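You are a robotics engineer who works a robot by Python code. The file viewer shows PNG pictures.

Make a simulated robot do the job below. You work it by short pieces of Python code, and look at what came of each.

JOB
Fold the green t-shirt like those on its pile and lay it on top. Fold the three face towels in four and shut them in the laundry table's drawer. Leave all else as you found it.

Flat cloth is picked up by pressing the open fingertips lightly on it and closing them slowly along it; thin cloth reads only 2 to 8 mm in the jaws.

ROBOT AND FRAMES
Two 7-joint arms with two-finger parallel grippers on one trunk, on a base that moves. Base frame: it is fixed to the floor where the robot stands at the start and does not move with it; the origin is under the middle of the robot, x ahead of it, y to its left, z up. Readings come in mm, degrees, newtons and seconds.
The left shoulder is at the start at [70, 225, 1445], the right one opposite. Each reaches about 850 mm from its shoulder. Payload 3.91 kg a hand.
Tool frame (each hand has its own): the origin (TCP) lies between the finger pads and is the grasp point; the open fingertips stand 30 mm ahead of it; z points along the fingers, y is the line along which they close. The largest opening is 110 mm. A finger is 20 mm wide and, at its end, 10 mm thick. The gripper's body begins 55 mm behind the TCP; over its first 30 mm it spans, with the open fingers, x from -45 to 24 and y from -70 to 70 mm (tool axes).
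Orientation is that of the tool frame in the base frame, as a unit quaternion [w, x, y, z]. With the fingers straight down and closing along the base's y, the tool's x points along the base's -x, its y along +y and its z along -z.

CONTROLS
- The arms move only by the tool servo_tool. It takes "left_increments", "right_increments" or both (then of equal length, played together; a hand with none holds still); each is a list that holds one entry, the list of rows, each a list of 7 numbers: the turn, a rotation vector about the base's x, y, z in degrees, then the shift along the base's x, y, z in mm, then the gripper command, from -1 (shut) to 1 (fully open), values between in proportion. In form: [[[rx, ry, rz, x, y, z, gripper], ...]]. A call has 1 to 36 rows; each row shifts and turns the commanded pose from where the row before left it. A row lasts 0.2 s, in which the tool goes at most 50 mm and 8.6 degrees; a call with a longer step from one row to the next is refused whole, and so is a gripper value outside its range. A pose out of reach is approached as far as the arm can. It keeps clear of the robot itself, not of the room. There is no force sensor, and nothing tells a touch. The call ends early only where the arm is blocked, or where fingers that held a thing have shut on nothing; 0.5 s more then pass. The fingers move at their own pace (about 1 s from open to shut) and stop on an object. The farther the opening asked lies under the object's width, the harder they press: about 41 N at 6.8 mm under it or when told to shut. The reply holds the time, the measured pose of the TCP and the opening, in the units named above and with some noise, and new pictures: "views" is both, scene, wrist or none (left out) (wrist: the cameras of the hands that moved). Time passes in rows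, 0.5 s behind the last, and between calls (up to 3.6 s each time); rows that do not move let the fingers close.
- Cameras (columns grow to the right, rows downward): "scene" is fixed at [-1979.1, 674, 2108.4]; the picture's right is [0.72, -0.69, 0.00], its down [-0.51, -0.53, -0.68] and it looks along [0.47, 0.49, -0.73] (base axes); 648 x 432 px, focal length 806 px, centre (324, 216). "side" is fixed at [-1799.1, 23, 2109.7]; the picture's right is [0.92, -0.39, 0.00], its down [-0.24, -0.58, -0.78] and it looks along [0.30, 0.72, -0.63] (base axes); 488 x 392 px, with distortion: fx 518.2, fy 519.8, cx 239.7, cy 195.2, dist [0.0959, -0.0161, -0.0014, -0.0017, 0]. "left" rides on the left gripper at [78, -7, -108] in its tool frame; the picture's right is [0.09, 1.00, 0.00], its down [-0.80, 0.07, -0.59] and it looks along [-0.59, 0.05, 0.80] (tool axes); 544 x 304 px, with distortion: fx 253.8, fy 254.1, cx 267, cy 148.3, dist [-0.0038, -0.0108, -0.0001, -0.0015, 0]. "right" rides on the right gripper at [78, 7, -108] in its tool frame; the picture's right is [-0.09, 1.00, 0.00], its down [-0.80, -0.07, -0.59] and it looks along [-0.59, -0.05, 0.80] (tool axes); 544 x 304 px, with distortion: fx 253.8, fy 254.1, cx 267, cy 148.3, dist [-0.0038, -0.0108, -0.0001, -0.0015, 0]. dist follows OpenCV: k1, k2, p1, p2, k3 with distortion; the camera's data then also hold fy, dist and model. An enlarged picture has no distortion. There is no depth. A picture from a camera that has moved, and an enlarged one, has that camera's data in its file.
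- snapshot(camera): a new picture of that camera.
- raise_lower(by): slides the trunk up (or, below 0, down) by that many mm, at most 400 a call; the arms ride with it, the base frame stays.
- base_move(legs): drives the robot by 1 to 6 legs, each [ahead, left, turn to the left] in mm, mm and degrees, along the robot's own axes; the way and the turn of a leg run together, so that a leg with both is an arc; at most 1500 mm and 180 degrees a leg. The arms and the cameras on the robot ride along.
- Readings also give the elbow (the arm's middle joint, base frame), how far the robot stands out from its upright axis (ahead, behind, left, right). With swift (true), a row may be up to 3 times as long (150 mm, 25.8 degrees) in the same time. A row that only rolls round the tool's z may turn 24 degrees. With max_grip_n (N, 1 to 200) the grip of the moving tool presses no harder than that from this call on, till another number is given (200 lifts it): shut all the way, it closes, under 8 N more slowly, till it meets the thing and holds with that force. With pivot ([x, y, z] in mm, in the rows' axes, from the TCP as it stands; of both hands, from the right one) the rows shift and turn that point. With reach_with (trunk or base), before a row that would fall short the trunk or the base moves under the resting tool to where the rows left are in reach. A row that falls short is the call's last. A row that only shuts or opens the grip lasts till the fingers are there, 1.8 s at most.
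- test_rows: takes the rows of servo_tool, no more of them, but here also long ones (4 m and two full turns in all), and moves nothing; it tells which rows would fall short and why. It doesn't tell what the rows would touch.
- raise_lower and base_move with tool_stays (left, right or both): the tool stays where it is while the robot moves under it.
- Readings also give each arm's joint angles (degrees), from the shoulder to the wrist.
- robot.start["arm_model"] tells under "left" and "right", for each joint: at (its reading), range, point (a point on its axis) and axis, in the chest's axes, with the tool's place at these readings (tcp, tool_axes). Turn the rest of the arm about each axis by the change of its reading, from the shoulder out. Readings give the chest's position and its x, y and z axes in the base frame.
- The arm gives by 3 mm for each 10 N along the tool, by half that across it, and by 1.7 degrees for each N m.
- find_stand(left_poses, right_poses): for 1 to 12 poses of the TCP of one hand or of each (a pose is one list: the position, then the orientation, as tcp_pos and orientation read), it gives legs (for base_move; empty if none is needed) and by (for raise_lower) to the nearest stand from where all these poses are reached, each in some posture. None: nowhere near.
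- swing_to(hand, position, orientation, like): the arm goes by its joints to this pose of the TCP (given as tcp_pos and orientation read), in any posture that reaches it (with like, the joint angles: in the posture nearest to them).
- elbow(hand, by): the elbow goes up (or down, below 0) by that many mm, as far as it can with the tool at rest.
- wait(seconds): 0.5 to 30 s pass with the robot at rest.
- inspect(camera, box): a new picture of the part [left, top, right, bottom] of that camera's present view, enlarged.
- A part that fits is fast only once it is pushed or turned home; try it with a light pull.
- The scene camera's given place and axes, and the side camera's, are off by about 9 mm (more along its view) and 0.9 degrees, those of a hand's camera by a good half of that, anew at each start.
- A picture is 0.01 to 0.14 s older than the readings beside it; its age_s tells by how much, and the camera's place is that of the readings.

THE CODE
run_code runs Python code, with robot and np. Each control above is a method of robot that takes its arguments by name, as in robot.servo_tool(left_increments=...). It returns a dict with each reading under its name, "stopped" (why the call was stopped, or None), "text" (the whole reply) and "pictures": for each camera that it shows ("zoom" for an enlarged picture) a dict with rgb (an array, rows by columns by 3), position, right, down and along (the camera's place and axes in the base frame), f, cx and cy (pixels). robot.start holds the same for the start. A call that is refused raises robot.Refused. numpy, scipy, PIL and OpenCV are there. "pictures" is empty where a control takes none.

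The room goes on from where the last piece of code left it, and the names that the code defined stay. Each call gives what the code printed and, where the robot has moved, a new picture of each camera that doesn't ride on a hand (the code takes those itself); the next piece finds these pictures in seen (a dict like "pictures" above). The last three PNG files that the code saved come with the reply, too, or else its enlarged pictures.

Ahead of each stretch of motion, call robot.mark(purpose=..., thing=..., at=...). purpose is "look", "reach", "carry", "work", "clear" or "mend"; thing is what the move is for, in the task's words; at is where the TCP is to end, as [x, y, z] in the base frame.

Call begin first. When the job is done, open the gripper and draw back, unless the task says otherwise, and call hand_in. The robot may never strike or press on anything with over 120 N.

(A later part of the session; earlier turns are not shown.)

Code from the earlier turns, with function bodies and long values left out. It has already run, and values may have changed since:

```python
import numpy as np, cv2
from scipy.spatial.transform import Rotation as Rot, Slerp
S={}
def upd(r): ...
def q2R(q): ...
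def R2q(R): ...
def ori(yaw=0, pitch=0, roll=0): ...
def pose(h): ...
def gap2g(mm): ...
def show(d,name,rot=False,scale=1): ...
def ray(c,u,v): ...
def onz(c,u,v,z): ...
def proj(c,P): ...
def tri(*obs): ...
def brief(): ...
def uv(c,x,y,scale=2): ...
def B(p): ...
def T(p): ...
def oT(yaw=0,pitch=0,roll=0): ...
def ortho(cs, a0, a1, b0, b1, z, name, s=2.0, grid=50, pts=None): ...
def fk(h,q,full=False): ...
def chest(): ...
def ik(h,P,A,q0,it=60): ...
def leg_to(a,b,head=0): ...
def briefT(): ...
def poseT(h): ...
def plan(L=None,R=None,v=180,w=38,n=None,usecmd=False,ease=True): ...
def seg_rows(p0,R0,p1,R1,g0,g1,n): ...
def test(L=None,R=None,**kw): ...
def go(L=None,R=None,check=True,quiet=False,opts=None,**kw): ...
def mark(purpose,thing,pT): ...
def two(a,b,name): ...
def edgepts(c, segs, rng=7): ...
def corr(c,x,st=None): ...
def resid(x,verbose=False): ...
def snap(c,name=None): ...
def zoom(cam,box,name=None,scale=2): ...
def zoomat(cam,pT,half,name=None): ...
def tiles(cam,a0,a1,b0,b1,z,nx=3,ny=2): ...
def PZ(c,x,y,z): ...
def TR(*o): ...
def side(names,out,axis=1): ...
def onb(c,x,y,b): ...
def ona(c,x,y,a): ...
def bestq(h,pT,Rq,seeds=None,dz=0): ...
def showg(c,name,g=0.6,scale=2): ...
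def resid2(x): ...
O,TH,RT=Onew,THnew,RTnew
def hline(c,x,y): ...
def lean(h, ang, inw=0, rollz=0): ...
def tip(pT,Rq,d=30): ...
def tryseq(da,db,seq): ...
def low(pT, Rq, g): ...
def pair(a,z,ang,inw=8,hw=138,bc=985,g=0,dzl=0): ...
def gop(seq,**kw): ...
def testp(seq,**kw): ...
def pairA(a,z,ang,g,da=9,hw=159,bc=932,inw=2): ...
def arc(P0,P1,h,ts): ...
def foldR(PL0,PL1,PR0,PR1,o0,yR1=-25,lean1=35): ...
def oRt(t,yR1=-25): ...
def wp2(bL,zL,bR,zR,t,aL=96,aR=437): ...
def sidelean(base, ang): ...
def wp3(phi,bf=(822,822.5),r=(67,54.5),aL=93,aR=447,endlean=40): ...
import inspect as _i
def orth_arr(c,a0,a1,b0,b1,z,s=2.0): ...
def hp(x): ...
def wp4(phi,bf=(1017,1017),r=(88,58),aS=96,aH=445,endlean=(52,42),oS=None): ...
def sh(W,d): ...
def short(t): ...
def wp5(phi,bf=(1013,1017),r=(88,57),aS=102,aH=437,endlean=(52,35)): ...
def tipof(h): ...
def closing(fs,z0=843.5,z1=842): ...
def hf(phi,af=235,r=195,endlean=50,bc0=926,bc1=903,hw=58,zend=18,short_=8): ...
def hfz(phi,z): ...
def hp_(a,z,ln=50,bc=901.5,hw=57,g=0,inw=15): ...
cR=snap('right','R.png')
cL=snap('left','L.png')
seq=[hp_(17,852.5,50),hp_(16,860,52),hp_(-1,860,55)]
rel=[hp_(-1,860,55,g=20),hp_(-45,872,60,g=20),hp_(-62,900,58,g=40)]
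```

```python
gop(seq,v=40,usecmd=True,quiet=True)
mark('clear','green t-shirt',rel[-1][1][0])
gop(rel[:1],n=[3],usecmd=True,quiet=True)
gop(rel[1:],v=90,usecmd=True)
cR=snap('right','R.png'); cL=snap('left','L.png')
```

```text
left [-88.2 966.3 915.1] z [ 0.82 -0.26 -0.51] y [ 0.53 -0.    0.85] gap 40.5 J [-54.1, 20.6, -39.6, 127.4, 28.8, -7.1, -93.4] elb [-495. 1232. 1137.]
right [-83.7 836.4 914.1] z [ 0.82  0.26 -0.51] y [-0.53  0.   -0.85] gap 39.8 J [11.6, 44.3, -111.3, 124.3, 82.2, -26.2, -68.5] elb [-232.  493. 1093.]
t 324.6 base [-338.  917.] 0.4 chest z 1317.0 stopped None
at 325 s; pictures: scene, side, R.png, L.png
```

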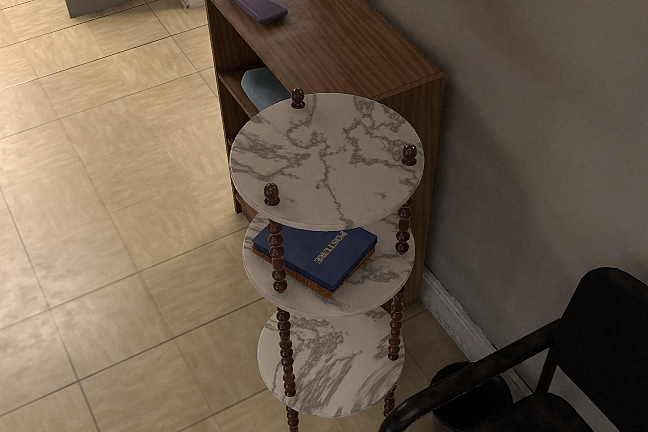

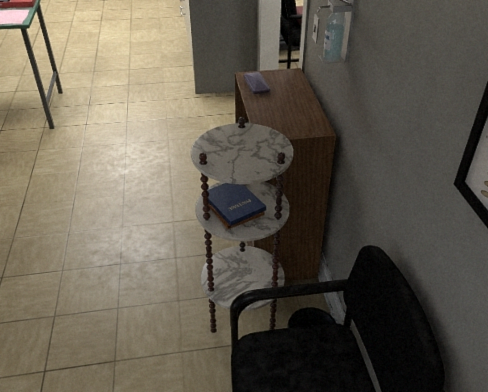

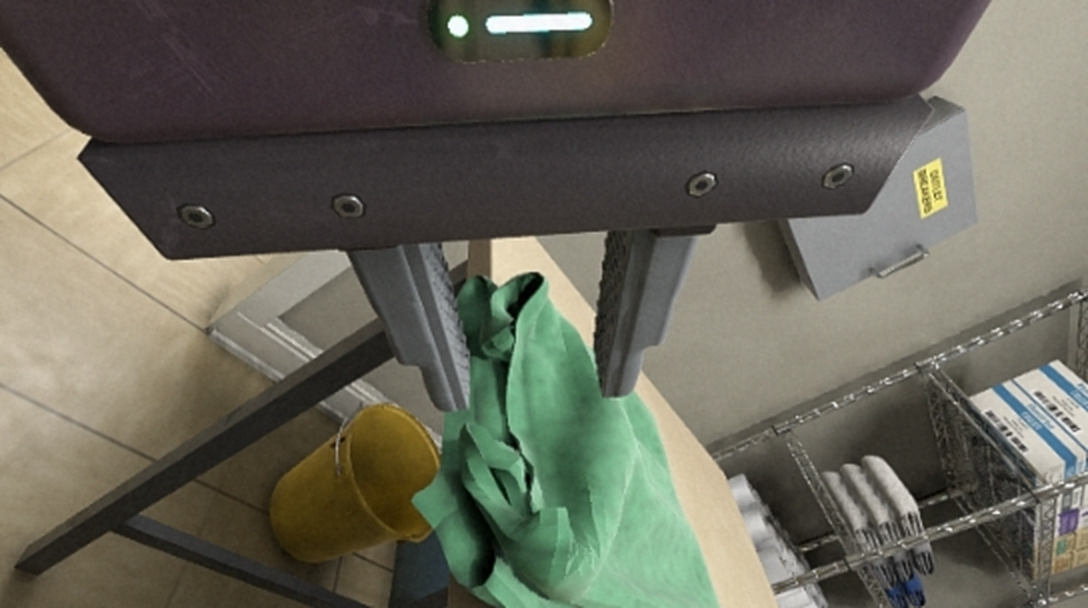

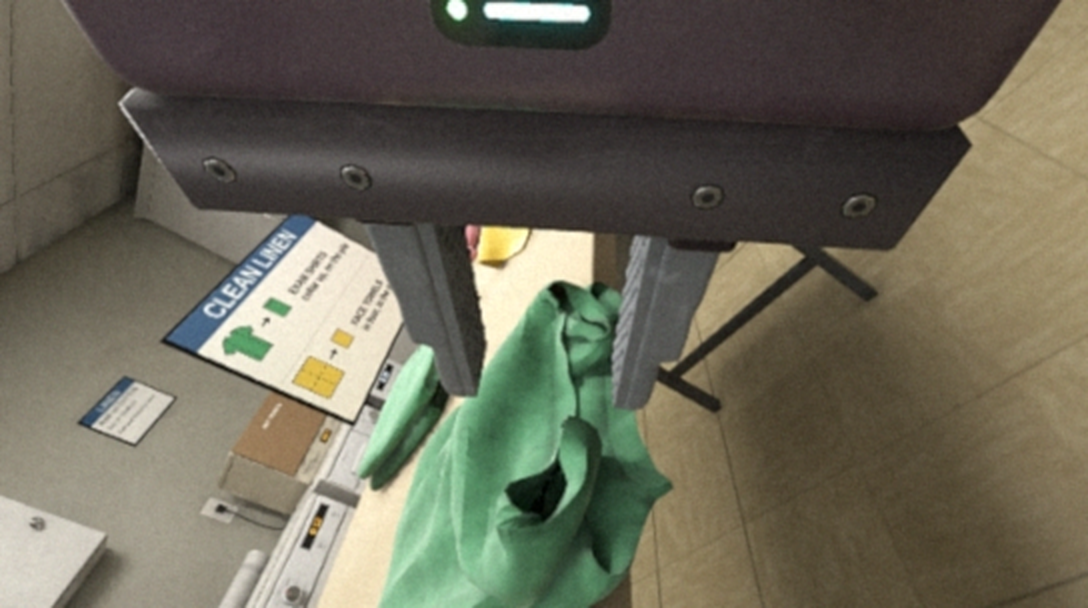

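```python
c1=zoomat('right',[0,880,860],62,'z1.png'); c2=zoomat('left',[0,915,860],62,'z2.png')
```

```text
at 325 s; pictures: z1.png, z2.png
```

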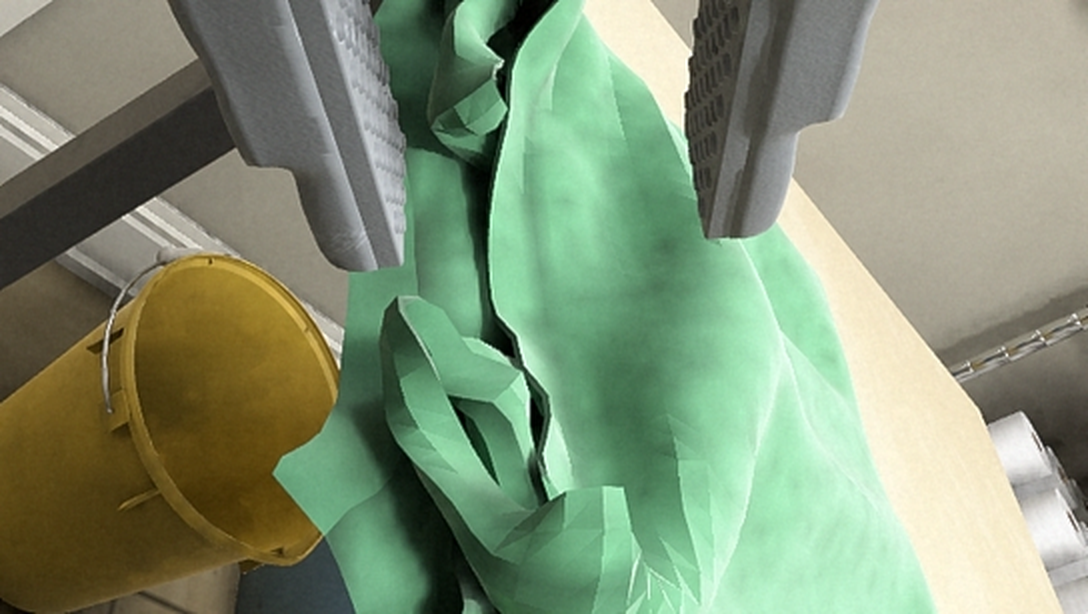

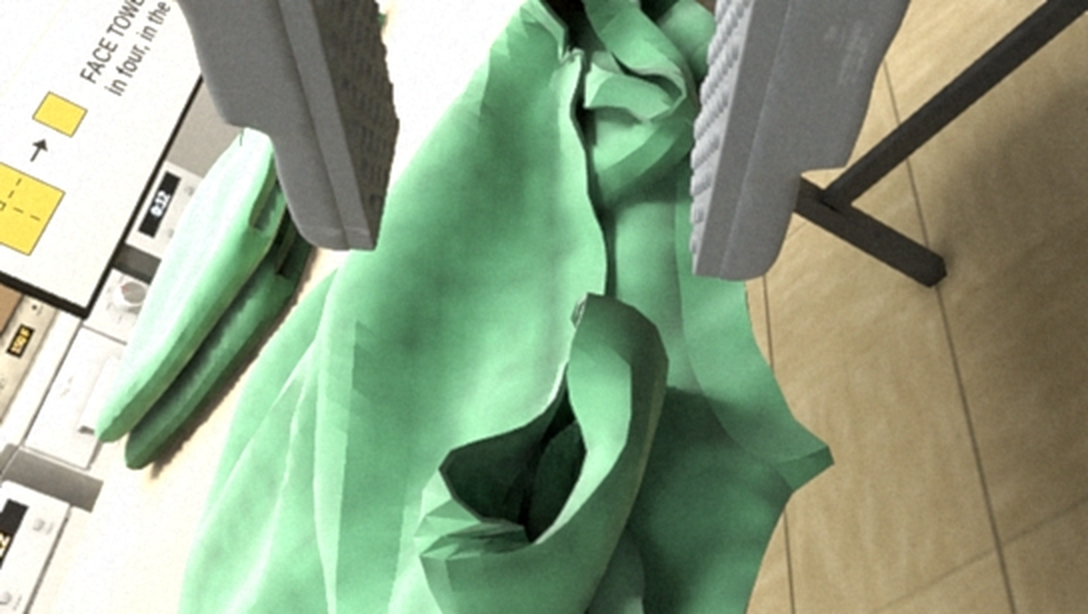

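```python
print(T(c1['position']),T(c2['position']))
for nm,p,q in [('R flap tip',(400,297),(682,105)),('R flap tip2',(400,297),(650,122)),('notch',(548,495),(572,52)),('R flap 2',(523,372),(585,108)),('L flap tip',(433,128),(665,350)),('L flap top',(505,105),(585,295)),('L flap top2',(503,62),(580,315)),('ridge x',(780,340),(322,330))]:
    print(nm,TR((c1,*p),(c2,*q)))
cR=snap('right'); cL=snap('left')
print('R collar tip',PZ(cR,413,497,835),PZ(cR,413,497,825),'L collar tip',PZ(cL,672,488,835),PZ(cL,672,488,825))
print('R top corner',TR((cR,568,508),(cL,556,284)),'L top corner',TR((cR,540,275),(cL,500,500)))
```

```text
[-159.3378366   731.26038704  957.80819764] [-165.73863352 1070.95081116  953.81702775]
R flap tip (array([-29.6, 870.7, 847. ]), [0.4, 0.4])
R flap tip2 (array([-25.3, 873. , 848.1]), [4.1, 4.1])
notch (array([ -4.1, 836.7, 861. ]), [1.2, 1.2])
R flap 2 (array([ -8.1, 860.3, 859. ]), [0.4, 0.4])
L flap tip (array([-18. , 928.8, 843.9]), [0.3, 0.3])
L flap top (array([-17. , 924.6, 862.7]), [0.9, 0.9])
L flap top2 (array([-21.2, 933.5, 865.7]), [0.7, 0.7])
ridge x (array([ 62.2, 895. , 885.6]), [0.2, 0.2])
R collar tip [-43.4 834.9 835. ] [-34.  843.3 825. ] L collar tip [-49.3 964.7 835. ] [-39.5 955.7 825. ]
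R top corner (array([-11.3, 828.1, 875.2]), [3.5, 3.5]) L top corner (array([-11.1, 970.5, 882.2]), [1.2, 1.2])
at 325 s; pictures: none, as the robot has not moved
```

```python
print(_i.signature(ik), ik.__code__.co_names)
am=robot.start['arm_model']
for h in ['left','right']:
    print(h,[j['range'] for j in am[h]['joints']] if 'joints' in am[h] else am[h])
print(S['trunk travel left (down, up)'],S['stands out'],S['chest position'],S['robot x, y, heading'])
```

```text
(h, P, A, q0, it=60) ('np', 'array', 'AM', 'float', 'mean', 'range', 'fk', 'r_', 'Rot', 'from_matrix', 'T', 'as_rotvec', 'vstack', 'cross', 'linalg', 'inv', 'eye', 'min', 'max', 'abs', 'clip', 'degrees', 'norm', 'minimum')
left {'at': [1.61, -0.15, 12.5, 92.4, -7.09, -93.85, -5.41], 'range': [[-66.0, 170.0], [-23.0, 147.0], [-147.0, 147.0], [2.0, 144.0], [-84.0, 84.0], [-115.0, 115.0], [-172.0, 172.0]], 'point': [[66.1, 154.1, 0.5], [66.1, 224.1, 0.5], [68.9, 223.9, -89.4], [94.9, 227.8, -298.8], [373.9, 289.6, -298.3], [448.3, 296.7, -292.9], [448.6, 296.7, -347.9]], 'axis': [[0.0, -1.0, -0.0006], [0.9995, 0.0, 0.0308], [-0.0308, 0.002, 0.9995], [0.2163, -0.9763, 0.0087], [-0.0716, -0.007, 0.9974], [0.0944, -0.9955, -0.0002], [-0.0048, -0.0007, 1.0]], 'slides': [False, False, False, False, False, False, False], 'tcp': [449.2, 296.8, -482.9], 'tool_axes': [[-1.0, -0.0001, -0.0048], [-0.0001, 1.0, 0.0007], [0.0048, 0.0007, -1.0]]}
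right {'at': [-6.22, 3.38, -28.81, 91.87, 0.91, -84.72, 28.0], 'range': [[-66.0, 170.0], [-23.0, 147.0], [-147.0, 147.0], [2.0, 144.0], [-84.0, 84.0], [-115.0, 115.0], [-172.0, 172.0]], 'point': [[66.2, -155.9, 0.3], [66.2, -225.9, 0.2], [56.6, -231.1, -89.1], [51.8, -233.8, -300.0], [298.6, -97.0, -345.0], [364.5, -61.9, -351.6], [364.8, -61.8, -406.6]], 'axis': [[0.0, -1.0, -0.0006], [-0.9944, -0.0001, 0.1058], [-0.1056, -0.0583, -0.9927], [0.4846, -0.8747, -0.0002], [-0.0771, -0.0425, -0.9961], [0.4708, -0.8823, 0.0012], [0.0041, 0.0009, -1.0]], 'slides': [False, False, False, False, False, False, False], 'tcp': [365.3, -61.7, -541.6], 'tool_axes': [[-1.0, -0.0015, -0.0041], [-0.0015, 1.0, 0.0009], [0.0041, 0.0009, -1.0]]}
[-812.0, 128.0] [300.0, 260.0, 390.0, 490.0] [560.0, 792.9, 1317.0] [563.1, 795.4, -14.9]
at 325 s; pictures: none, as the robot has not moved
```

```python
def baseT():
    x,y,hd=S['robot x, y, heading']; p=T([x,y,0]); return p[0],p[1],hd-TH
def Rz(d): return Rot.from_euler('z',d,degrees=True)
def emu(W,base,dz=0):
    a0,b0,h0=baseT(); a1,b1,h1=base; Rr=Rz(h0-h1); out=[]
    for p,o,g in W:
        q=None if p is None else Rr.apply(np.array(p,float)-[a1,b1,0])+[a0,b0,-dz]
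        out.append((q,None if o is None else Rr*o,g))
    return out
def pr(c,yaw,ln,hw=55,inw=15,g=0,dzl=0):
    # pair of hands, fingertips at c +- hw along the pair's left axis; yaw: heading of the pair in the table frame
    u=Rz(yaw).apply([0,1,0]); ol,or_=Rz(yaw)*lean('left',ln,inw),Rz(yaw)*lean('right',ln,inw); c=np.array(c,float)
    return (tip(c+hw*u+[0,0,dzl],ol),ol,g),(tip(c-hw*u,or_),or_,g)
def LR(seq): return [s[0] for s in seq],[s[1] for s in seq]
def emup(seq,base,dz=0):
    L,R=LR(seq); return list(zip(emu(L,base,dz),emu(R,base,dz)))
pre=[pr([2,897,850],0,60),pr([60,897,980],0,40),pr([170,897,1080],0,15)]
lay=[pr([355,735,1105],-90,0),pr([355,690,1065],-90,-10),pr([355,600,990],-90,-25),pr([355,540,920],-90,-38),pr([355,522,888],-90,-42),pr([355,480,905],-90,-42,g=25)]
res={}
for base in [(-100,760,-35),(-100,700,-25),(-60,800,-45),(-150,650,-20),(-100,820,-45),(-150,720,-30)]:
    for dz in [0,100]:
        mid=emup([pr([355,760,1110],(-90+base[2])/2,5)],base,dz)
        seq=pre+mid+emup(lay,base,dz)
        t=short(test(*LR(seq),v=240,w=42)); print(base,dz,t)
```

```text
(-100, 760, -35) 0 (31, [('left', '10, 11, 12, 13, 14, 15, 16, 17, 18, 19, 20, 21, 27, 28, 29, 30, 31', 'the arm would meet the', '6.0'), ('right', '13, 14, 15, 16, 17, 18', 'the arm would meet the', '31.0')])
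(-100, 760, -35) 100 (32, [('left', '10, 11, 12, 13, 14, 15, 16, 17, 18, 19, 20, 21, 22, 28, 29, 30, 31, 32', 'the arm would meet the', '6.0'), ('right', '14, 15, 16, 17, 18, 19', 'the arm would meet the', '31.0')])
(-100, 700, -25) 0 (31, [('left', '10, 11, 12, 13, 14, 15, 16, 17, 18, 19, 20, 21, 27, 28, 29, 30, 31', 'the arm would meet the', '6.0'), ('right', '13, 14, 15, 16, 17, 18', 'the arm would meet the', '26.0')])
(-100, 700, -25) 100 (31, [('left', '10, 11, 12, 13, 14, 15, 16, 17, 18, 19, 20, 21, 27, 28, 29, 30, 31', 'the arm would meet the', '6.0'), ('right', '14, 15, 16, 17, 18', 'the arm would meet the', '25.0')])
(-60, 800, -45) 0 (31, [('left', '10, 11, 12, 13, 14, 15, 16, 17, 18, 19, 20, 21, 27, 28, 29, 30, 31', 'the arm would meet the', '6.0'), ('right', '13, 14, 15, 16', 'the arm would meet the', '17.0')])
(-60, 800, -45) 100 (31, [('left', '10, 11, 12, 13, 14, 15, 16, 17, 18, 19, 20, 21, 27, 28, 29, 30, 31', 'the arm would meet the', '6.0'), ('right', '14, 15, 16, 17, 18, 19', 'the arm would meet the', '19.0')])
(-150, 650, -20) 0 (32, [('left', '10, 11, 12, 13, 14, 15, 16, 17, 18, 19, 20, 21, 22, 28, 29, 30, 31, 32', 'the arm would meet the', '6.0'), ('right', '13, 14, 15, 16, 17, 18', 'the arm would meet the', '25.0')])
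(-150, 650, -20) 100 (32, [('left', '10, 11, 12, 13, 14, 15, 16, 17, 18, 19, 20, 21, 22, 28, 29, 30, 31, 32', 'the arm would meet the', '6.0'), ('right', '13, 14, 15, 16, 17, 18', 'the arm would meet the', '13.0')])
(-100, 820, -45) 0 (31, [('left', '10, 11, 12, 13, 14, 15, 16, 17, 18, 19, 20, 21, 27, 28, 29, 30, 31', 'the arm would meet the', '6.0'), ('right', '13, 14, 15, 16, 17, 18, 19, 31', 'the arm would meet the', '19.0')])
(-100, 820, -45) 100 (31, [('left', '10, 11, 12, 13, 14, 15, 16, 17, 18, 19, 20, 21, 27, 28, 29, 30, 31', 'the arm would meet the', '6.0'), ('right', '14, 15, 16, 17, 18, 19, 31', 'the arm would meet the', '24.0')])
(-150, 720, -30) 0 (32, [('left', '10, 11, 12, 13, 14, 15, 16, 17, 18, 19, 20, 21, 22, 28, 29, 30, 31, 32', 'the arm would meet the', '6.0'), ('right', '13, 14, 15, 16, 17, 18, 19', 'the arm would meet the', '12.0')])
(-150, 720, -30) 100 (32, [('left', '10, 11, 12, 13, 14, 15, 16, 17, 18, 19, 20, 21, 22, 28, 29, 30, 31, 32', 'the arm would meet the', '6.0'), ('right', '14, 15, 16, 17, 18, 19', 'the arm would meet the', '28.0')])
at 325 s; pictures: scene, side
```

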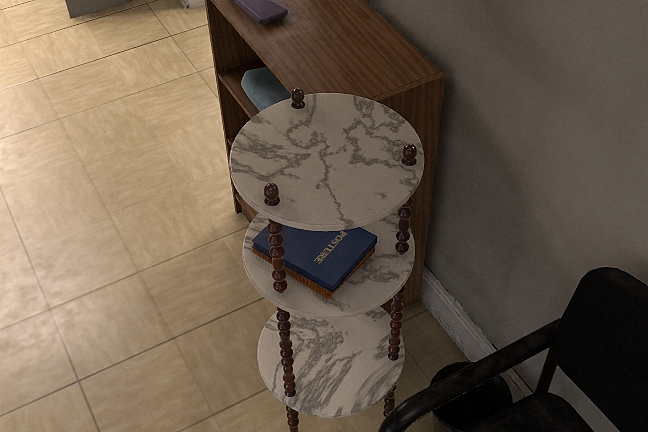

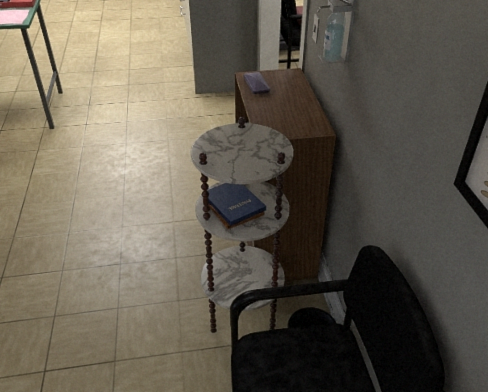

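```python
AMx={h:{k:np.array(v,float) for k,v in am[h].items() if k!='slides'} for h in ['left','right']}
def fk7(h,q):
    m=AMx[h]; Rm=np.eye(3); t=np.zeros(3); ax=[];pt=[]
    for i in range(7):
        p=Rm@m['point'][i]+t; a=Rm@m['axis'][i]; ax.append(a); pt.append(p)
        th=np.radians(q[i]-m['at'][i]); K=np.array([[0,-a[2],a[1]],[a[2],0,-a[0]],[-a[1],a[0],0]])
        Q=np.eye(3)+np.sin(th)*K+(1-np.cos(th))*K@K
        Rm=Q@Rm; t=Q@(t-p)+p
    return Rm@m['tcp']+t, Rm@m['tool_axes'].T, np.array(ax), np.array(pt)
def rotvec(M):
    v=np.array([M[2,1]-M[1,2],M[0,2]-M[2,0],M[1,0]-M[0,1]])/2; s=np.linalg.norm(v); c=(np.trace(M)-1)/2
    return v*(np.arctan2(s,c)/s) if s>1e-9 else v
def ikfix(h,P,A,q0,j=2,it=25):
    q=np.array(q0,float); idx=[i for i in range(7) if i!=j]
    for _ in range(it):
        p,Rm,ax,pt=fk7(h,q); e=np.r_[P-p,200*rotvec(A@Rm.T)]
        if np.linalg.norm(e)<0.5: return q,pt
        J=np.vstack([np.cross(ax,p-pt).T,200*ax.T])[:,idx]
        d=np.degrees(J.T@np.linalg.solve(J@J.T+100*np.eye(6),e)); d*=min(1,25/np.abs(d).max()); q[idx]+=d
    return None,None
RNG=AMx['left']['range'].copy(); RNG[1,0]=-15
def rel(pT,o,base,cz):
    Rr=Rz(-base[2]); P=Rr.apply(np.array(pT,float)-[base[0],base[1],0])-[0,0,cz]
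    return P,(Rr*RT.inv()*o).as_matrix()
def scan(h,pT,o,base,cz,j3s=range(-140,41,15)):
    P,A=rel(pT,o,base,cz); out=[]; q=np.array([90,20,-120,90,-50,0,50 if h=='right' else -50.])
    for j3 in j3s:
        q0=q.copy(); q0[2]=j3; r,pt=ikfix(h,P,A,q0)
        if r is None: continue
        q=r; r=r.copy(); r[6]=(r[6]+180)%360-180
        mg=np.minimum(r-RNG[:,0],RNG[:,1]-r); out.append((round(mg.min()),int(mg.argmin())+1,r.round().astype(int).tolist(),pt[3].round().tolist()))
    return out
p,Rm,_,_=fk7('left',S['left_joint angles']); print(p,rel(poseT('left')[0],pose('left')[1],baseT(),S['chest position'][2])[0])
for base in [(-100,760,-35),(-100,700,-25),(-60,800,-45),(-150,650,-20),(-150,720,-30),(-60,850,-55),(-200,550,0),(-120,600,-15)]:
  for cz in [1317,1440]:
    row=[]
    for s in [lay[0],lay[2],lay[4],lay[5]]:
        for k,h in enumerate(['left','right']):
            o=scan(h,s[k][0],s[k][1],base,cz); row.append(max(o)[:2]+(max(o)[2][2],) if o else None)
    print(base,cz,row)
```

```text
[ 249.7237925    51.15063964 -400.84274234] [ 250.50017814   47.92317554 -401.9       ]
(-100, 760, -35) 1317 [(7, 3, -140), (-3, 2, -95), (-90, 6, 40), (30, 7, -110), None, (39, 5, -95), None, (37, 3, -110)]
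(-100, 760, -35) 1440 [(12, 5, -125), (-3, 2, -95), (-205, 5, -5), (34, 2, -95), None, (31, 2, -110), None, (34, 2, -110)]
(-100, 700, -25) 1317 [(7, 3, -140), (-3, 2, -95), (-19, 5, -140), (26, 7, -95), None, (46, 5, -95), None, (44, 5, -95)]
(-100, 700, -25) 1440 [(12, 5, -125), (-4, 2, -95), (0, 4, -5), (37, 7, -110), None, (45, 2, -95), None, (49, 2, -95)]
(-60, 800, -45) 1317 [(5, 5, -140), (-2, 2, -95), (3, 5, -140), (31, 2, -110), None, (36, 2, -110), None, (37, 3, -110)]
(-60, 800, -45) 1440 [(11, 5, -125), (-3, 2, -95), (7, 3, -140), (31, 2, -95), None, (23, 2, -110), None, (23, 2, -110)]
(-150, 650, -20) 1317 [(7, 3, -140), (-11, 2, -95), (-219, 5, -5), (23, 7, -95), None, (49, 5, -95), None, (47, 5, -95)]
(-150, 650, -20) 1440 [(9, 5, -125), (-11, 2, -95), None, (33, 2, -95), None, (40, 2, -95), None, (45, 2, -95)]
(-150, 720, -30) 1317 [(7, 3, -140), (-9, 2, -95), (-218, 5, -5), (29, 5, -95), None, (41, 2, -95), None, (39, 5, -95)]
(-150, 720, -30) 1440 [(10, 5, -125), (-9, 2, -95), None, (28, 2, -95), None, (28, 2, -110), None, (31, 2, -110)]
(-60, 850, -55) 1317 [(-2, 5, -140), (-4, 2, -95), (2, 5, -140), (23, 2, -95), None, (17, 2, -125), None, (16, 2, -125)]
(-60, 850, -55) 1440 [(9, 5, -125), (-5, 2, -95), (7, 3, -140), (19, 2, -95), None, None, None, None]
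(-200, 550, 0) 1317 [None, (-10, 2, -95), None, (18, 7, -80), None, (44, 7, -80), None, (44, 7, -80)]
(-200, 550, 0) 1440 [(0, 4, 10), (-9, 2, -95), None, (35, 5, -80), None, (49, 7, -95), None, (56, 2, -80)]
(-120, 600, -15) 1317 [(7, 3, -140), (-13, 2, -95), (-13, 5, -140), (17, 5, -80), None, (44, 4, -80), None, (42, 4, -80)]
(-120, 600, -15) 1440 [(9, 5, -125), (-14, 2, -95), (5, 5, -5), (34, 7, -95), None, (46, 2, -95), None, (52, 3, -95)]
at 325 s; pictures: none, as the robot has not moved
```

```python
def pr(c,yaw,ln,hw=55,inw=(15,15),g=0,dzl=0):
    u=Rz(yaw).apply([0,1,0]); ol,or_=Rz(yaw)*lean('left',ln,inw[0]),Rz(yaw)*lean('right',ln,inw[1]); c=np.array(c,float)
    return (tip(c+hw*u+[0,0,dzl],ol),ol,g),(tip(c-hw*u,or_),or_,g)
iw=(6,22)
lay=[pr([355,735,1105],-90,0,inw=iw),pr([355,640,995],-90,-15,inw=iw),pr([355,522,888],-90,-42,inw=iw),pr([355,480,905],-90,-42,g=25,inw=iw)]
def marg(seq,base,cz):
    row=[]
    for s in seq:
        for k,h in enumerate(['left','right']):
            o=scan(h,s[k][0],s[k][1],base,cz,range(-140,-70,12)); row.append(max(o)[:2] if o else None)
    return row
for base in [(-150,780,-30),(-180,780,-25),(-150,820,-35),(-200,760,-20),(-130,820,-45),(-180,820,-40),(-200,700,-25)]:
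    for cz in [1317,1440]: print(base,cz,marg(lay[:2],base,cz))
print()
for base in [(-150,480,-10),(-150,480,-25),(-130,540,-25),(-120,560,-35),(-180,450,-25),(-200,420,0)]:
    for cz in [1317,1440]: print(base,cz,marg(lay[1:],base,cz))
```

```text
(-150, 780, -30) 1317 [(8, 5), (5, 2), (7, 3), (27, 7)]
(-150, 780, -30) 1440 [(18, 5), (5, 2), (7, 3), (31, 2)]
(-180, 780, -25) 1317 [(8, 5), (7, 2), None, (28, 7)]
(-180, 780, -25) 1440 [(18, 5), (8, 5), None, (33, 2)]
(-150, 820, -35) 1317 [(7, 5), (6, 2), (7, 3), (29, 2)]
(-150, 820, -35) 1440 [(18, 5), (6, 2), (7, 3), (29, 5)]
(-200, 760, -20) 1317 [(7, 3), (7, 7), None, (25, 7)]
(-200, 760, -20) 1440 [(17, 5), (8, 5), None, (35, 2)]
(-130, 820, -45) 1317 [(7, 3), (-3, 2), (7, 3), (20, 2)]
(-130, 820, -45) 1440 [(14, 5), (-2, 2), (13, 5), (19, 2)]
(-180, 820, -40) 1317 [(7, 3), (-3, 2), (5, 5), (19, 2)]
(-180, 820, -40) 1440 [(16, 5), (-3, 2), (7, 3), (17, 2)]
(-200, 700, -25) 1317 [(7, 3), (-8, 2), (5, 5), (21, 2)]
(-200, 700, -25) 1440 [(15, 5), (-8, 2), None, (20, 2)]

(-150, 480, -10) 1317 [(7, 3), (2, 7), None, (43, 2), None, (41, 4)]
(-150, 480, -10) 1440 [(13, 5), (6, 2), None, (36, 2), None, (43, 2)]
(-150, 480, -25) 1317 [(7, 3), (-14, 2), (-12, 5), (25, 2), None, (32, 2)]
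(-150, 480, -25) 1440 [(13, 5), (-9, 2), None, (18, 2), None, (25, 2)]
(-130, 540, -25) 1317 [(7, 3), (-2, 2), None, (36, 2), None, (43, 2)]
(-130, 540, -25) 1440 [(14, 5), (3, 2), None, (29, 2), None, (35, 2)]
(-120, 560, -35) 1317 [(5, 5), (-7, 2), (-11, 5), (28, 2), None, (34, 2)]
(-120, 560, -35) 1440 [(13, 5), (-1, 2), None, (20, 2), None, (26, 2)]
(-180, 450, -25) 1317 [(6, 5), (-22, 2), None, (17, 2), None, (24, 2)]
(-180, 450, -25) 1440 [(13, 5), (-20, 2), None, (8, 2), None, (16, 2)]
(-200, 420, 0) 1317 [(6, 5), (2, 2), None, (42, 2), None, (42, 7)]
(-200, 420, 0) 1440 [None, (2, 2), None, (33, 2), None, (41, 2)]
at 325 s; pictures: none, as the robot has not moved
```

```python
def scan2(h,s,base,cz):
    P,A=rel(s[0],s[1],base,cz); out=[]
    sg=1 if h=='right' else -1
    for seed,j3s in [([90,20,-120,70,-50,0,50*sg],range(-140,-19,12)),([45,-5,0,60,-20,-90,70*sg],range(16,-141,-12))]:
        q=np.array(seed,float)
        for j3 in j3s:
            q0=q.copy(); q0[2]=j3; r,pt=ikfix(h,P,A,q0,it=40)
            if r is None: continue
            r=(r+180)%360-180; q=r
            mg=np.minimum(r-RNG[:,0],RNG[:,1]-r); out.append((round(mg.min()),int(mg.argmin())+1,r.round().astype(int).tolist()))
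    return max(out) if out else None
for ln in [-30,-42]:
  s=pr([355,522,888],-90,ln,inw=iw)
  for base in [(-80,500,-10),(-80,500,-30),(-80,560,-30),(-80,600,-45),(-100,420,0),(-120,480,-30),(-60,660,-45)]:
    for cz in [1250,1350]: print(ln,base,cz,scan2('left',s[0],base,cz),scan2('right',s[1],base,cz)[:2])
```

```text
-30 (-80, 500, -10) 1250 (2, 2, [101, -13, -140, 64, -81, 35, -14]) (26, 5)
-30 (-80, 500, -10) 1350 (-1, 6, [30, 1, -44, 66, 11, -116, -145]) (38, 4)
-30 (-80, 500, -30) 1250 (7, 3, [108, 18, -140, 91, -77, 26, 1]) (24, 2)
-30 (-80, 500, -30) 1350 (7, 3, [92, 15, -140, 77, -72, 19, 0]) (25, 2)
-30 (-80, 560, -30) 1250 (7, 5, [105, 7, -140, 80, -77, 33, 1]) (34, 7)
-30 (-80, 560, -30) 1350 (7, 3, [89, 4, -140, 65, -74, 26, -2]) (34, 2)
-30 (-80, 600, -45) 1250 (6, 5, [107, 26, -140, 89, -78, 29, 7]) (23, 2)
-30 (-80, 600, -45) 1350 (7, 3, [92, 21, -140, 76, -72, 24, 7]) (22, 2)
-30 (-100, 420, 0) 1250 (-1, 2, [99, -16, -140, 56, -83, 30, -27]) (26, 5)
-30 (-100, 420, 0) 1350 (4, 6, [33, -1, -44, 62, 4, -111, -148]) (41, 2)
-30 (-120, 480, -30) 1250 (4, 5, [106, 21, -140, 84, -80, 24, -8]) (17, 2)
-30 (-120, 480, -30) 1350 (7, 3, [90, 17, -140, 70, -74, 19, -8]) (17, 2)
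-30 (-60, 660, -45) 1250 (7, 5, [105, 14, -140, 80, -77, 36, 9]) (33, 2)
-30 (-60, 660, -45) 1350 (7, 3, [90, 11, -140, 66, -73, 31, 8]) (31, 2)
-42 (-80, 500, -10) 1250 (-19, 6, [41, 2, -56, 69, 16, -134, -148]) (26, 4)
-42 (-80, 500, -10) 1350 (-2, 2, [56, -17, -20, 7, -78, -113, -61]) (39, 4)
-42 (-80, 500, -30) 1250 (-5, 5, [100, 8, -140, 77, -89, 29, -5]) (32, 2)
-42 (-80, 500, -30) 1350 (-2, 5, [83, 4, -140, 59, -86, 22, -8]) (30, 2)
-42 (-80, 560, -30) 1250 (-11, 5, [95, -3, -140, 60, -95, 34, -12]) (37, 4)
-42 (-80, 560, -30) 1350 (-10, 6, [26, 7, -32, 67, -2, -125, -125]) (38, 2)
-42 (-80, 600, -45) 1250 (-7, 5, [99, 15, -140, 73, -91, 33, -1]) (28, 2)
-42 (-80, 600, -45) 1350 (-3, 5, [82, 10, -140, 56, -87, 29, -4]) (25, 2)
-42 (-100, 420, 0) 1250 (-13, 6, [43, 1, -56, 66, 11, -128, -152]) (28, 4)
-42 (-100, 420, 0) 1350 (2, 6, [40, -5, -56, 49, 10, -113, -147]) (41, 4)
-42 (-120, 480, -30) 1250 (-8, 5, [98, 11, -140, 69, -92, 25, -13]) (24, 2)
-42 (-120, 480, -30) 1350 (-4, 5, [81, 6, -140, 50, -88, 21, -17]) (22, 2)
-42 (-60, 660, -45) 1250 (-12, 5, [94, 3, -140, 58, -96, 39, -7]) (38, 2)
-42 (-60, 660, -45) 1350 (-12, 6, [24, 6, -20, 67, -5, -127, -116]) (34, 2)
at 325 s; pictures: none, as the robot has not moved
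```

```python
def upw(U,g,ln=60,bc=900,hw=55,inw=15):
    c=np.array([U[0],bc,U[1]],float)-g/2*np.array([np.cos(np.radians(ln)),0,np.sin(np.radians(ln))])
    return pr(c,0,ln,hw=hw,inw=(inw,inw),g=g)
app=[upw((-25,905),90),upw((-5,888),90),upw((36,882),90)]
clo=[upw((30,856),72),upw((16,853),46),upw((6,851),22),pr([1,900,848],0,60,g=0)]
print(short(testp(app+clo,v=120)))
```

```text
(10, 'every row is in reach')
at 325 s; pictures: scene, side
```

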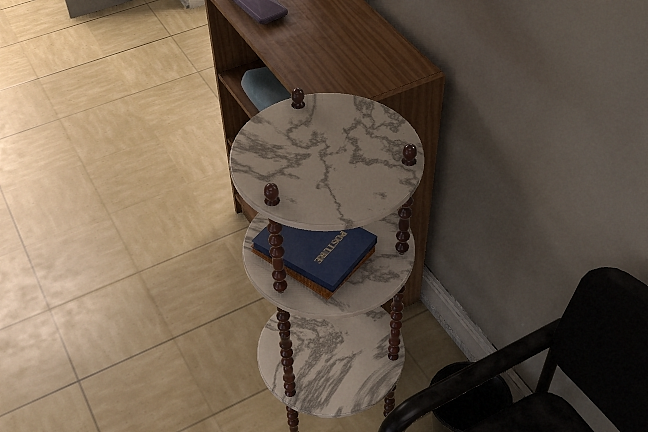

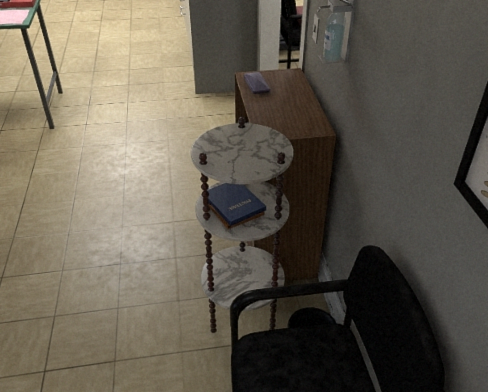

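```python
mark('reach','green t-shirt (collar end, all layers)',clo[-1][1][0])
gop(app,n=[5,2,3])
cR=snap('right','R.png'); cL=snap('left','L.png')
```

```text
left [-12.1 962.8 856.7] z [ 0.84 -0.26 -0.48] y [0.5  0.01 0.86] gap 89.5 J [-38.5, 15.1, -35.1, 112.1, 22.1, -8.6, -85.3] elb [-442. 1205. 1078.]
right [-12.  837.5 857.5] z [ 0.84  0.26 -0.48] y [-0.5   0.   -0.87] gap 90.2 J [8.5, 43.1, -93.9, 110.2, 62.3, -25.8, -54.7] elb [-238.  499. 1087.]
t 327.2 base [-338.  917.] 0.4 chest z 1316.9 stopped None
at 327 s; pictures: scene, side, R.png, L.png
```

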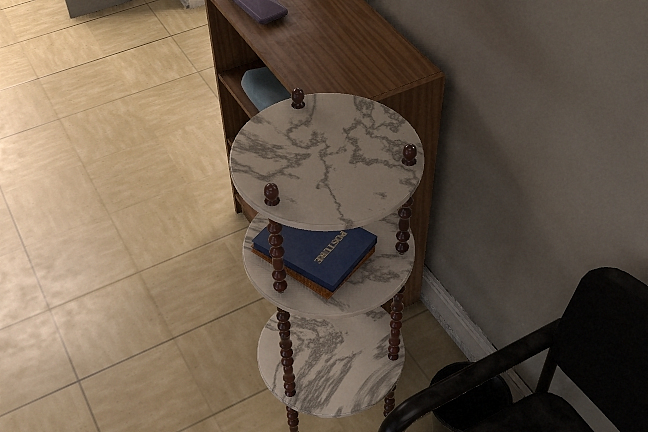

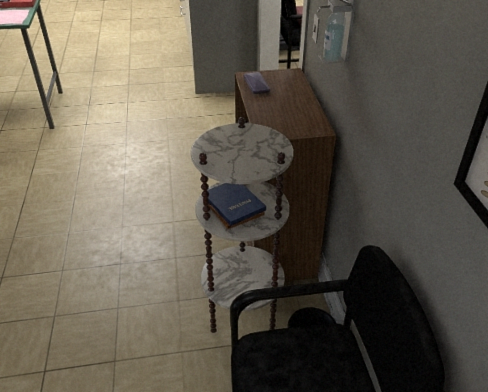

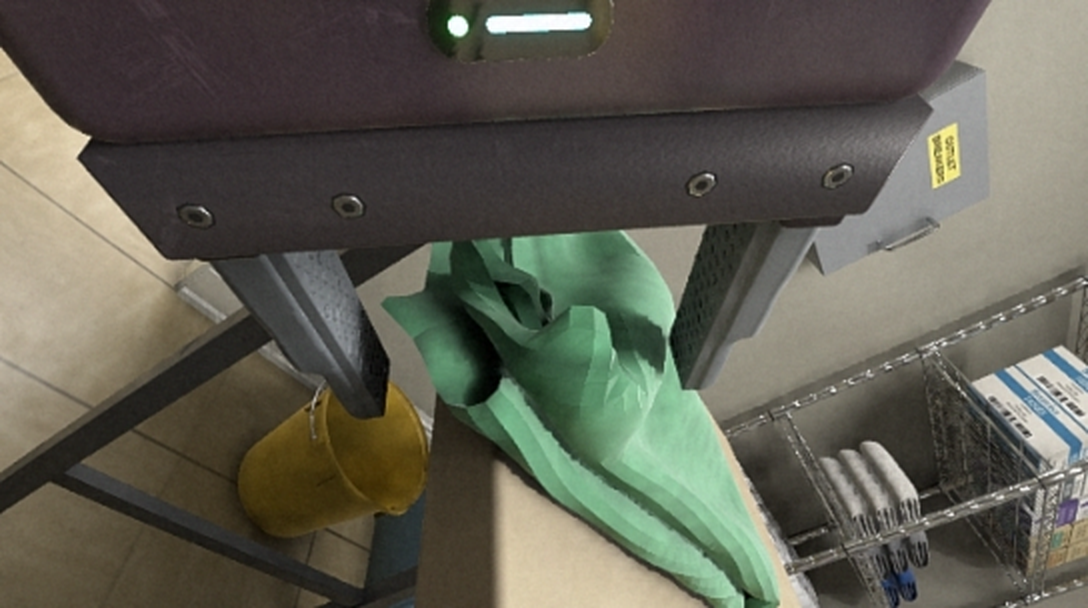

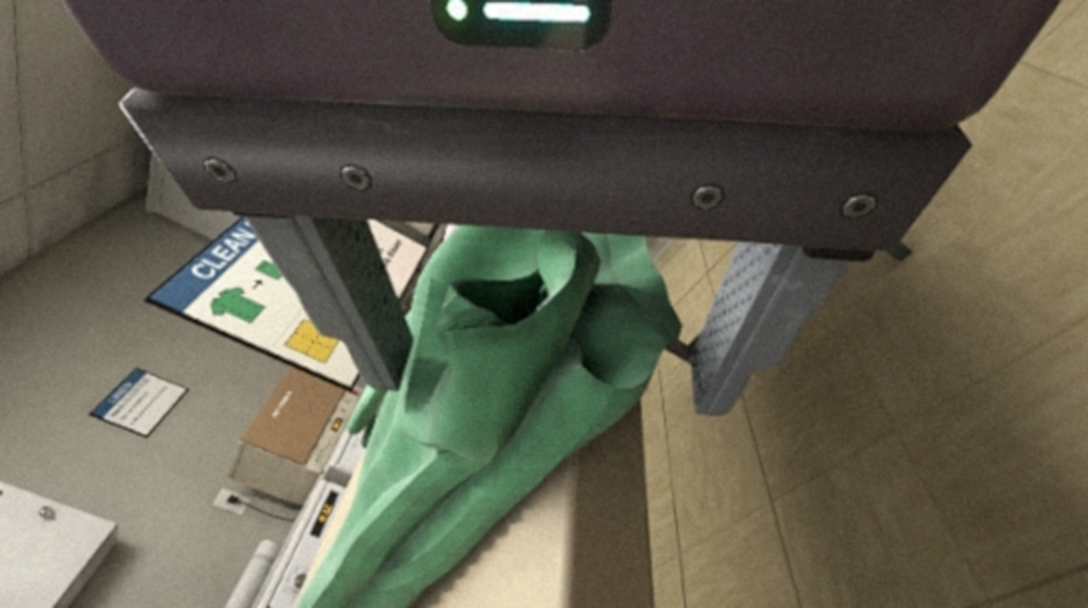

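```python
gop(clo+[clo[-1]],n=[3,2,2,2,2],ease=False,usecmd=True); print(tipof('left'),tipof('right'))
cR=snap('right','R.png'); cL=snap('left','L.png')
```

```text
left [-25.  962.4 862.3] z [ 0.84 -0.26 -0.48] y [0.49 0.01 0.87] gap 8.5 J [-40.6, 15.7, -36.1, 113.6, 23.6, -7.3, -86.4] elb [-450. 1208. 1085.]
right [-24.8 837.9 863. ] z [ 0.84  0.26 -0.48] y [-0.5   0.   -0.87] gap 8.5 J [6.8, 43.3, -94.2, 111.7, 64.3, -24.8, -56.8] elb [-245.  498. 1086.]
t 329.5 base [-338.  917.] 0.4 chest z 1316.9 stopped None
[1.93033035e-01 9.54774660e+02 8.47989427e+02] [3.91156012e-01 8.45671452e+02 8.48605295e+02]
at 330 s; pictures: scene, side, R.png, L.png
```

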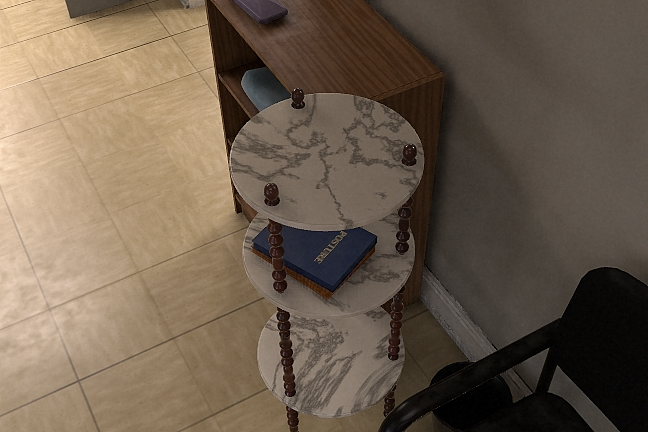

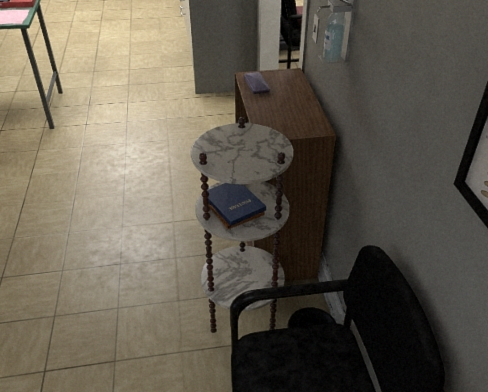

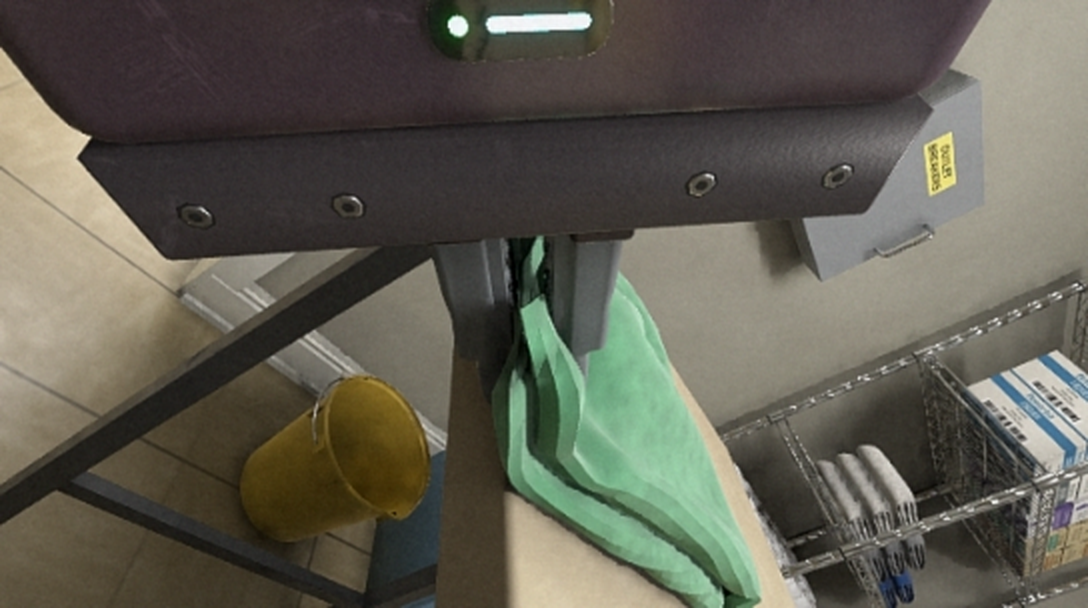

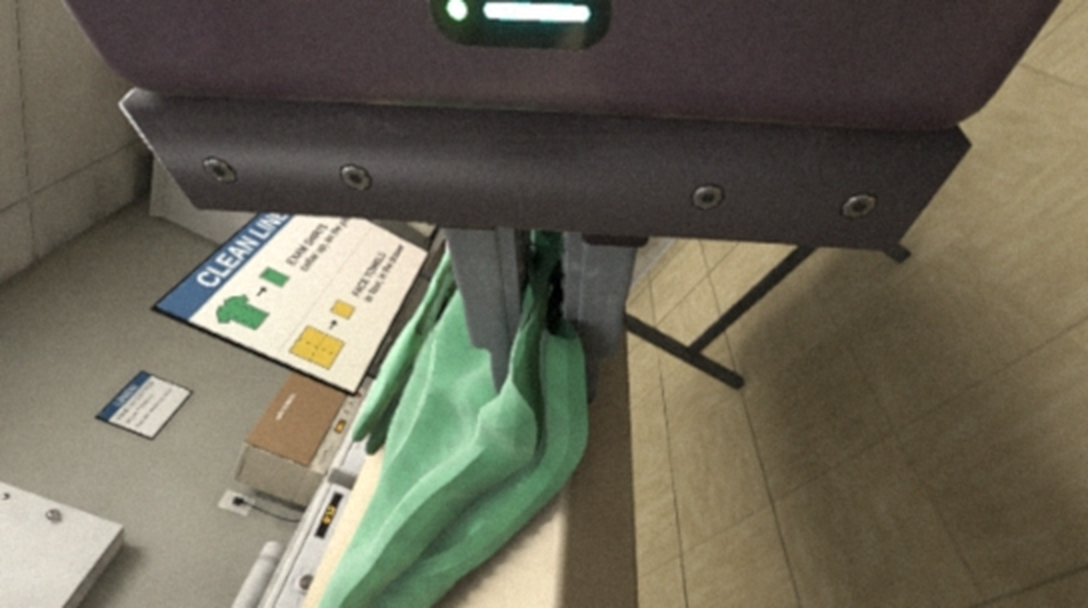

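```python
mark('carry','green t-shirt',pr([355,522,888],-90,-30)[1][0])
seq=[pr([4,900,870],0,58),pr([50,900,935],0,42),pr([150,900,985],0,18)]
print(short(testp(seq)))
gop(seq,v=150,usecmd=True)
upd(robot.raise_lower(by=125)); briefT()
upd(robot.elbow(hand='left',by=330)); upd(robot.elbow(hand='right',by=260)); briefT()
cR=snap('right','R.png'); cL=snap('left','L.png')
```

```text
(8, 'every row is in reach')
left [ 141.8  962.6 1011.2] z [ 0.3  -0.26 -0.92] y [0.95 0.   0.31] gap 8.5 J [7.0, -5.0, -24.5, 112.7, 29.3, -100.0, -95.7] elb [-218. 1105. 1024.]
right [ 140.5  837.4 1012.6] z [ 0.3   0.26 -0.92] y [-0.95 -0.   -0.31] gap 8.2 J [52.9, 37.1, -56.0, 108.5, -83.5, -32.4, 52.2] elb [ -65.  522. 1176.]
t 333.0 base [-338.  917.] 0.4 chest z 1317.5 stopped None
left [ 142.5  962.5 1135.1] z [ 0.3  -0.26 -0.92] y [0.95 0.   0.31] gap 8.5 J [7.2, -4.8, -24.7, 112.6, 30.0, -100.0, -96.1] elb [-217. 1106. 1149.]
right [ 141.9  837.3 1136.6] z [ 0.3   0.26 -0.92] y [-0.95 -0.   -0.31] gap 8.2 J [53.1, 37.0, -56.3, 108.3, -83.3, -32.4, 52.2] elb [ -64.  523. 1301.]
t 335.1 base [-338.  917.] 0.4 chest z 1442.0 stopped None
left [ 142.4  963.7 1135.5] z [ 0.3  -0.26 -0.92] y [0.95 0.   0.31] gap 8.5 J [23.6, 8.4, -44.9, 105.7, 83.5, -110.5, -125.4] elb [-140. 1170. 1175.]
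right [ 141.   838.9 1137.2] z [ 0.3   0.26 -0.92] y [-0.95  0.   -0.31] gap 8.2 J [119.7, 26.7, -139.1, 115.0, -30.8, -4.8, 79.4] elb [ -26.  567. 1565.]
t 339.1 base [-338.  917.] 0.4 chest z 1442.8 stopped None
at 340 s; pictures: scene, side, R.png, L.png
```

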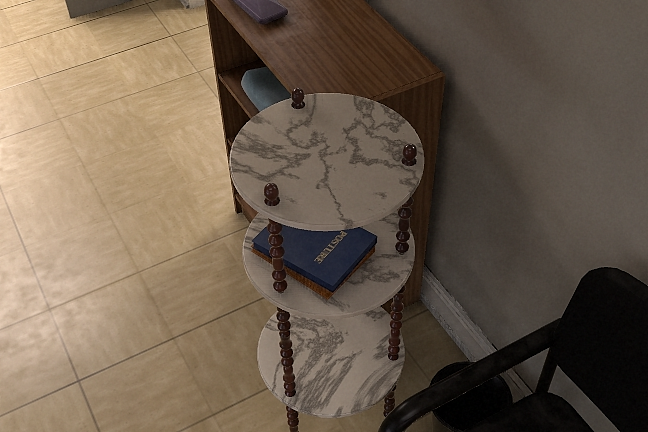

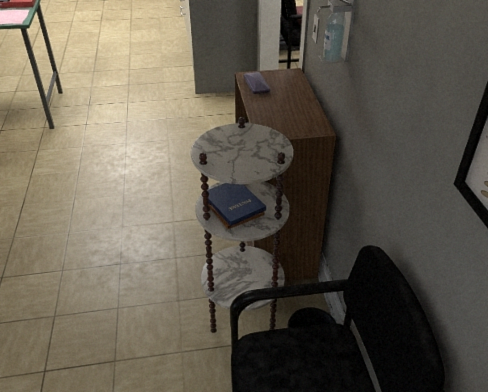

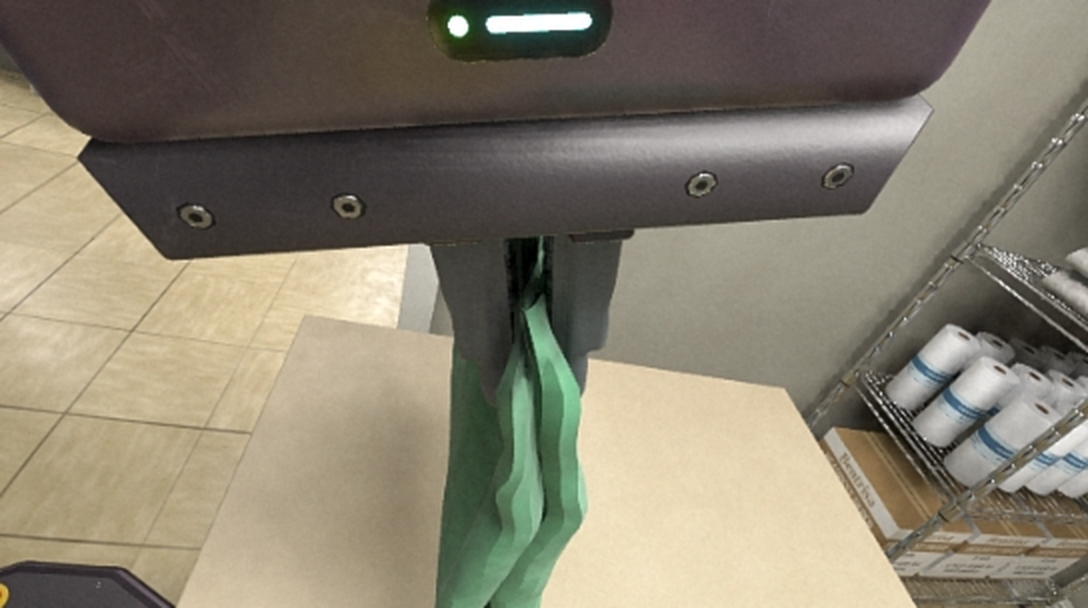

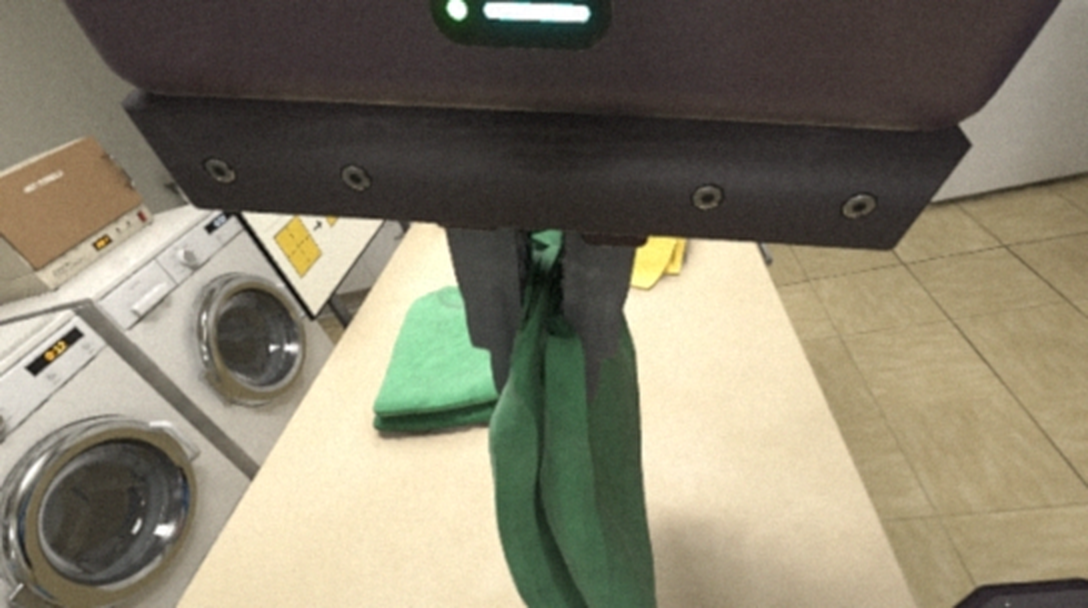

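```python
def selfm(h,s,base,cz,q0,j3s):
    P,A=rel(s[0],s[1],base,cz); q=np.array(q0,float); out=[]
    for j3 in j3s:
        q[2]=j3; r,pt=ikfix(h,P,A,q,it=60)
        if r is None: out.append(None); continue
        q=r.copy(); out.append((int(round(r[4])),int(round(r[5]))))
    return out
for a_,z_,ln in [(150,1108,18),(150,1108,30),(150,1108,40),(230,1108,18),(230,1108,30),(280,1108,25)]:
    s=pr([a_,900,z_],0,ln)[0]
    print(a_,z_,ln,selfm('left',s,baseT(),1442,[7,-4.8,-10,112,10,-85,-85],range(-10,-141,-10)))
```

```text
150 1108 18 [(-18, -99), (14, -99), (47, -101), (74, -107), (92, -114), (104, -122), (112, -130), (119, -136), (125, -143), (131, -149), (137, -155), (143, -161), (150, -166), (157, -171)]
150 1108 30 [(-44, -85), (-2, -85), (45, -85), (108, -92), (116, -101), (121, -108), (126, -115), (130, -121), (134, -126), (139, -131), (143, -136), (148, -140), (153, -144), (159, -148)]
150 1108 40 [None, None, None, None, None, (152, -105), (150, -108), (149, -111), (150, -115), (151, -118), (153, -121), (155, -125), (158, -128), (162, -131)]
230 1108 18 [(3, -95), (45, -97), (89, -104), (104, -114), (111, -124), (116, -134), (121, -142), (125, -151), (130, -158), (134, -166), (139, -173), (144, -180), (150, -187), (157, -193)]
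230 1108 30 [(-20, -83), None, None, (133, -110), (131, -117), (132, -124), (134, -131), (137, -138), (140, -144), (143, -150), (147, -155), (151, -161), (156, -166), (161, -170)]
280 1108 25 [(18, -86), None, (140, -118), (134, -124), (132, -131), (132, -139), (133, -147), (135, -155), (137, -162), (140, -170), (144, -177), (148, -185), (153, -191), (159, -197)]
at 340 s; pictures: none, as the robot has not moved
```

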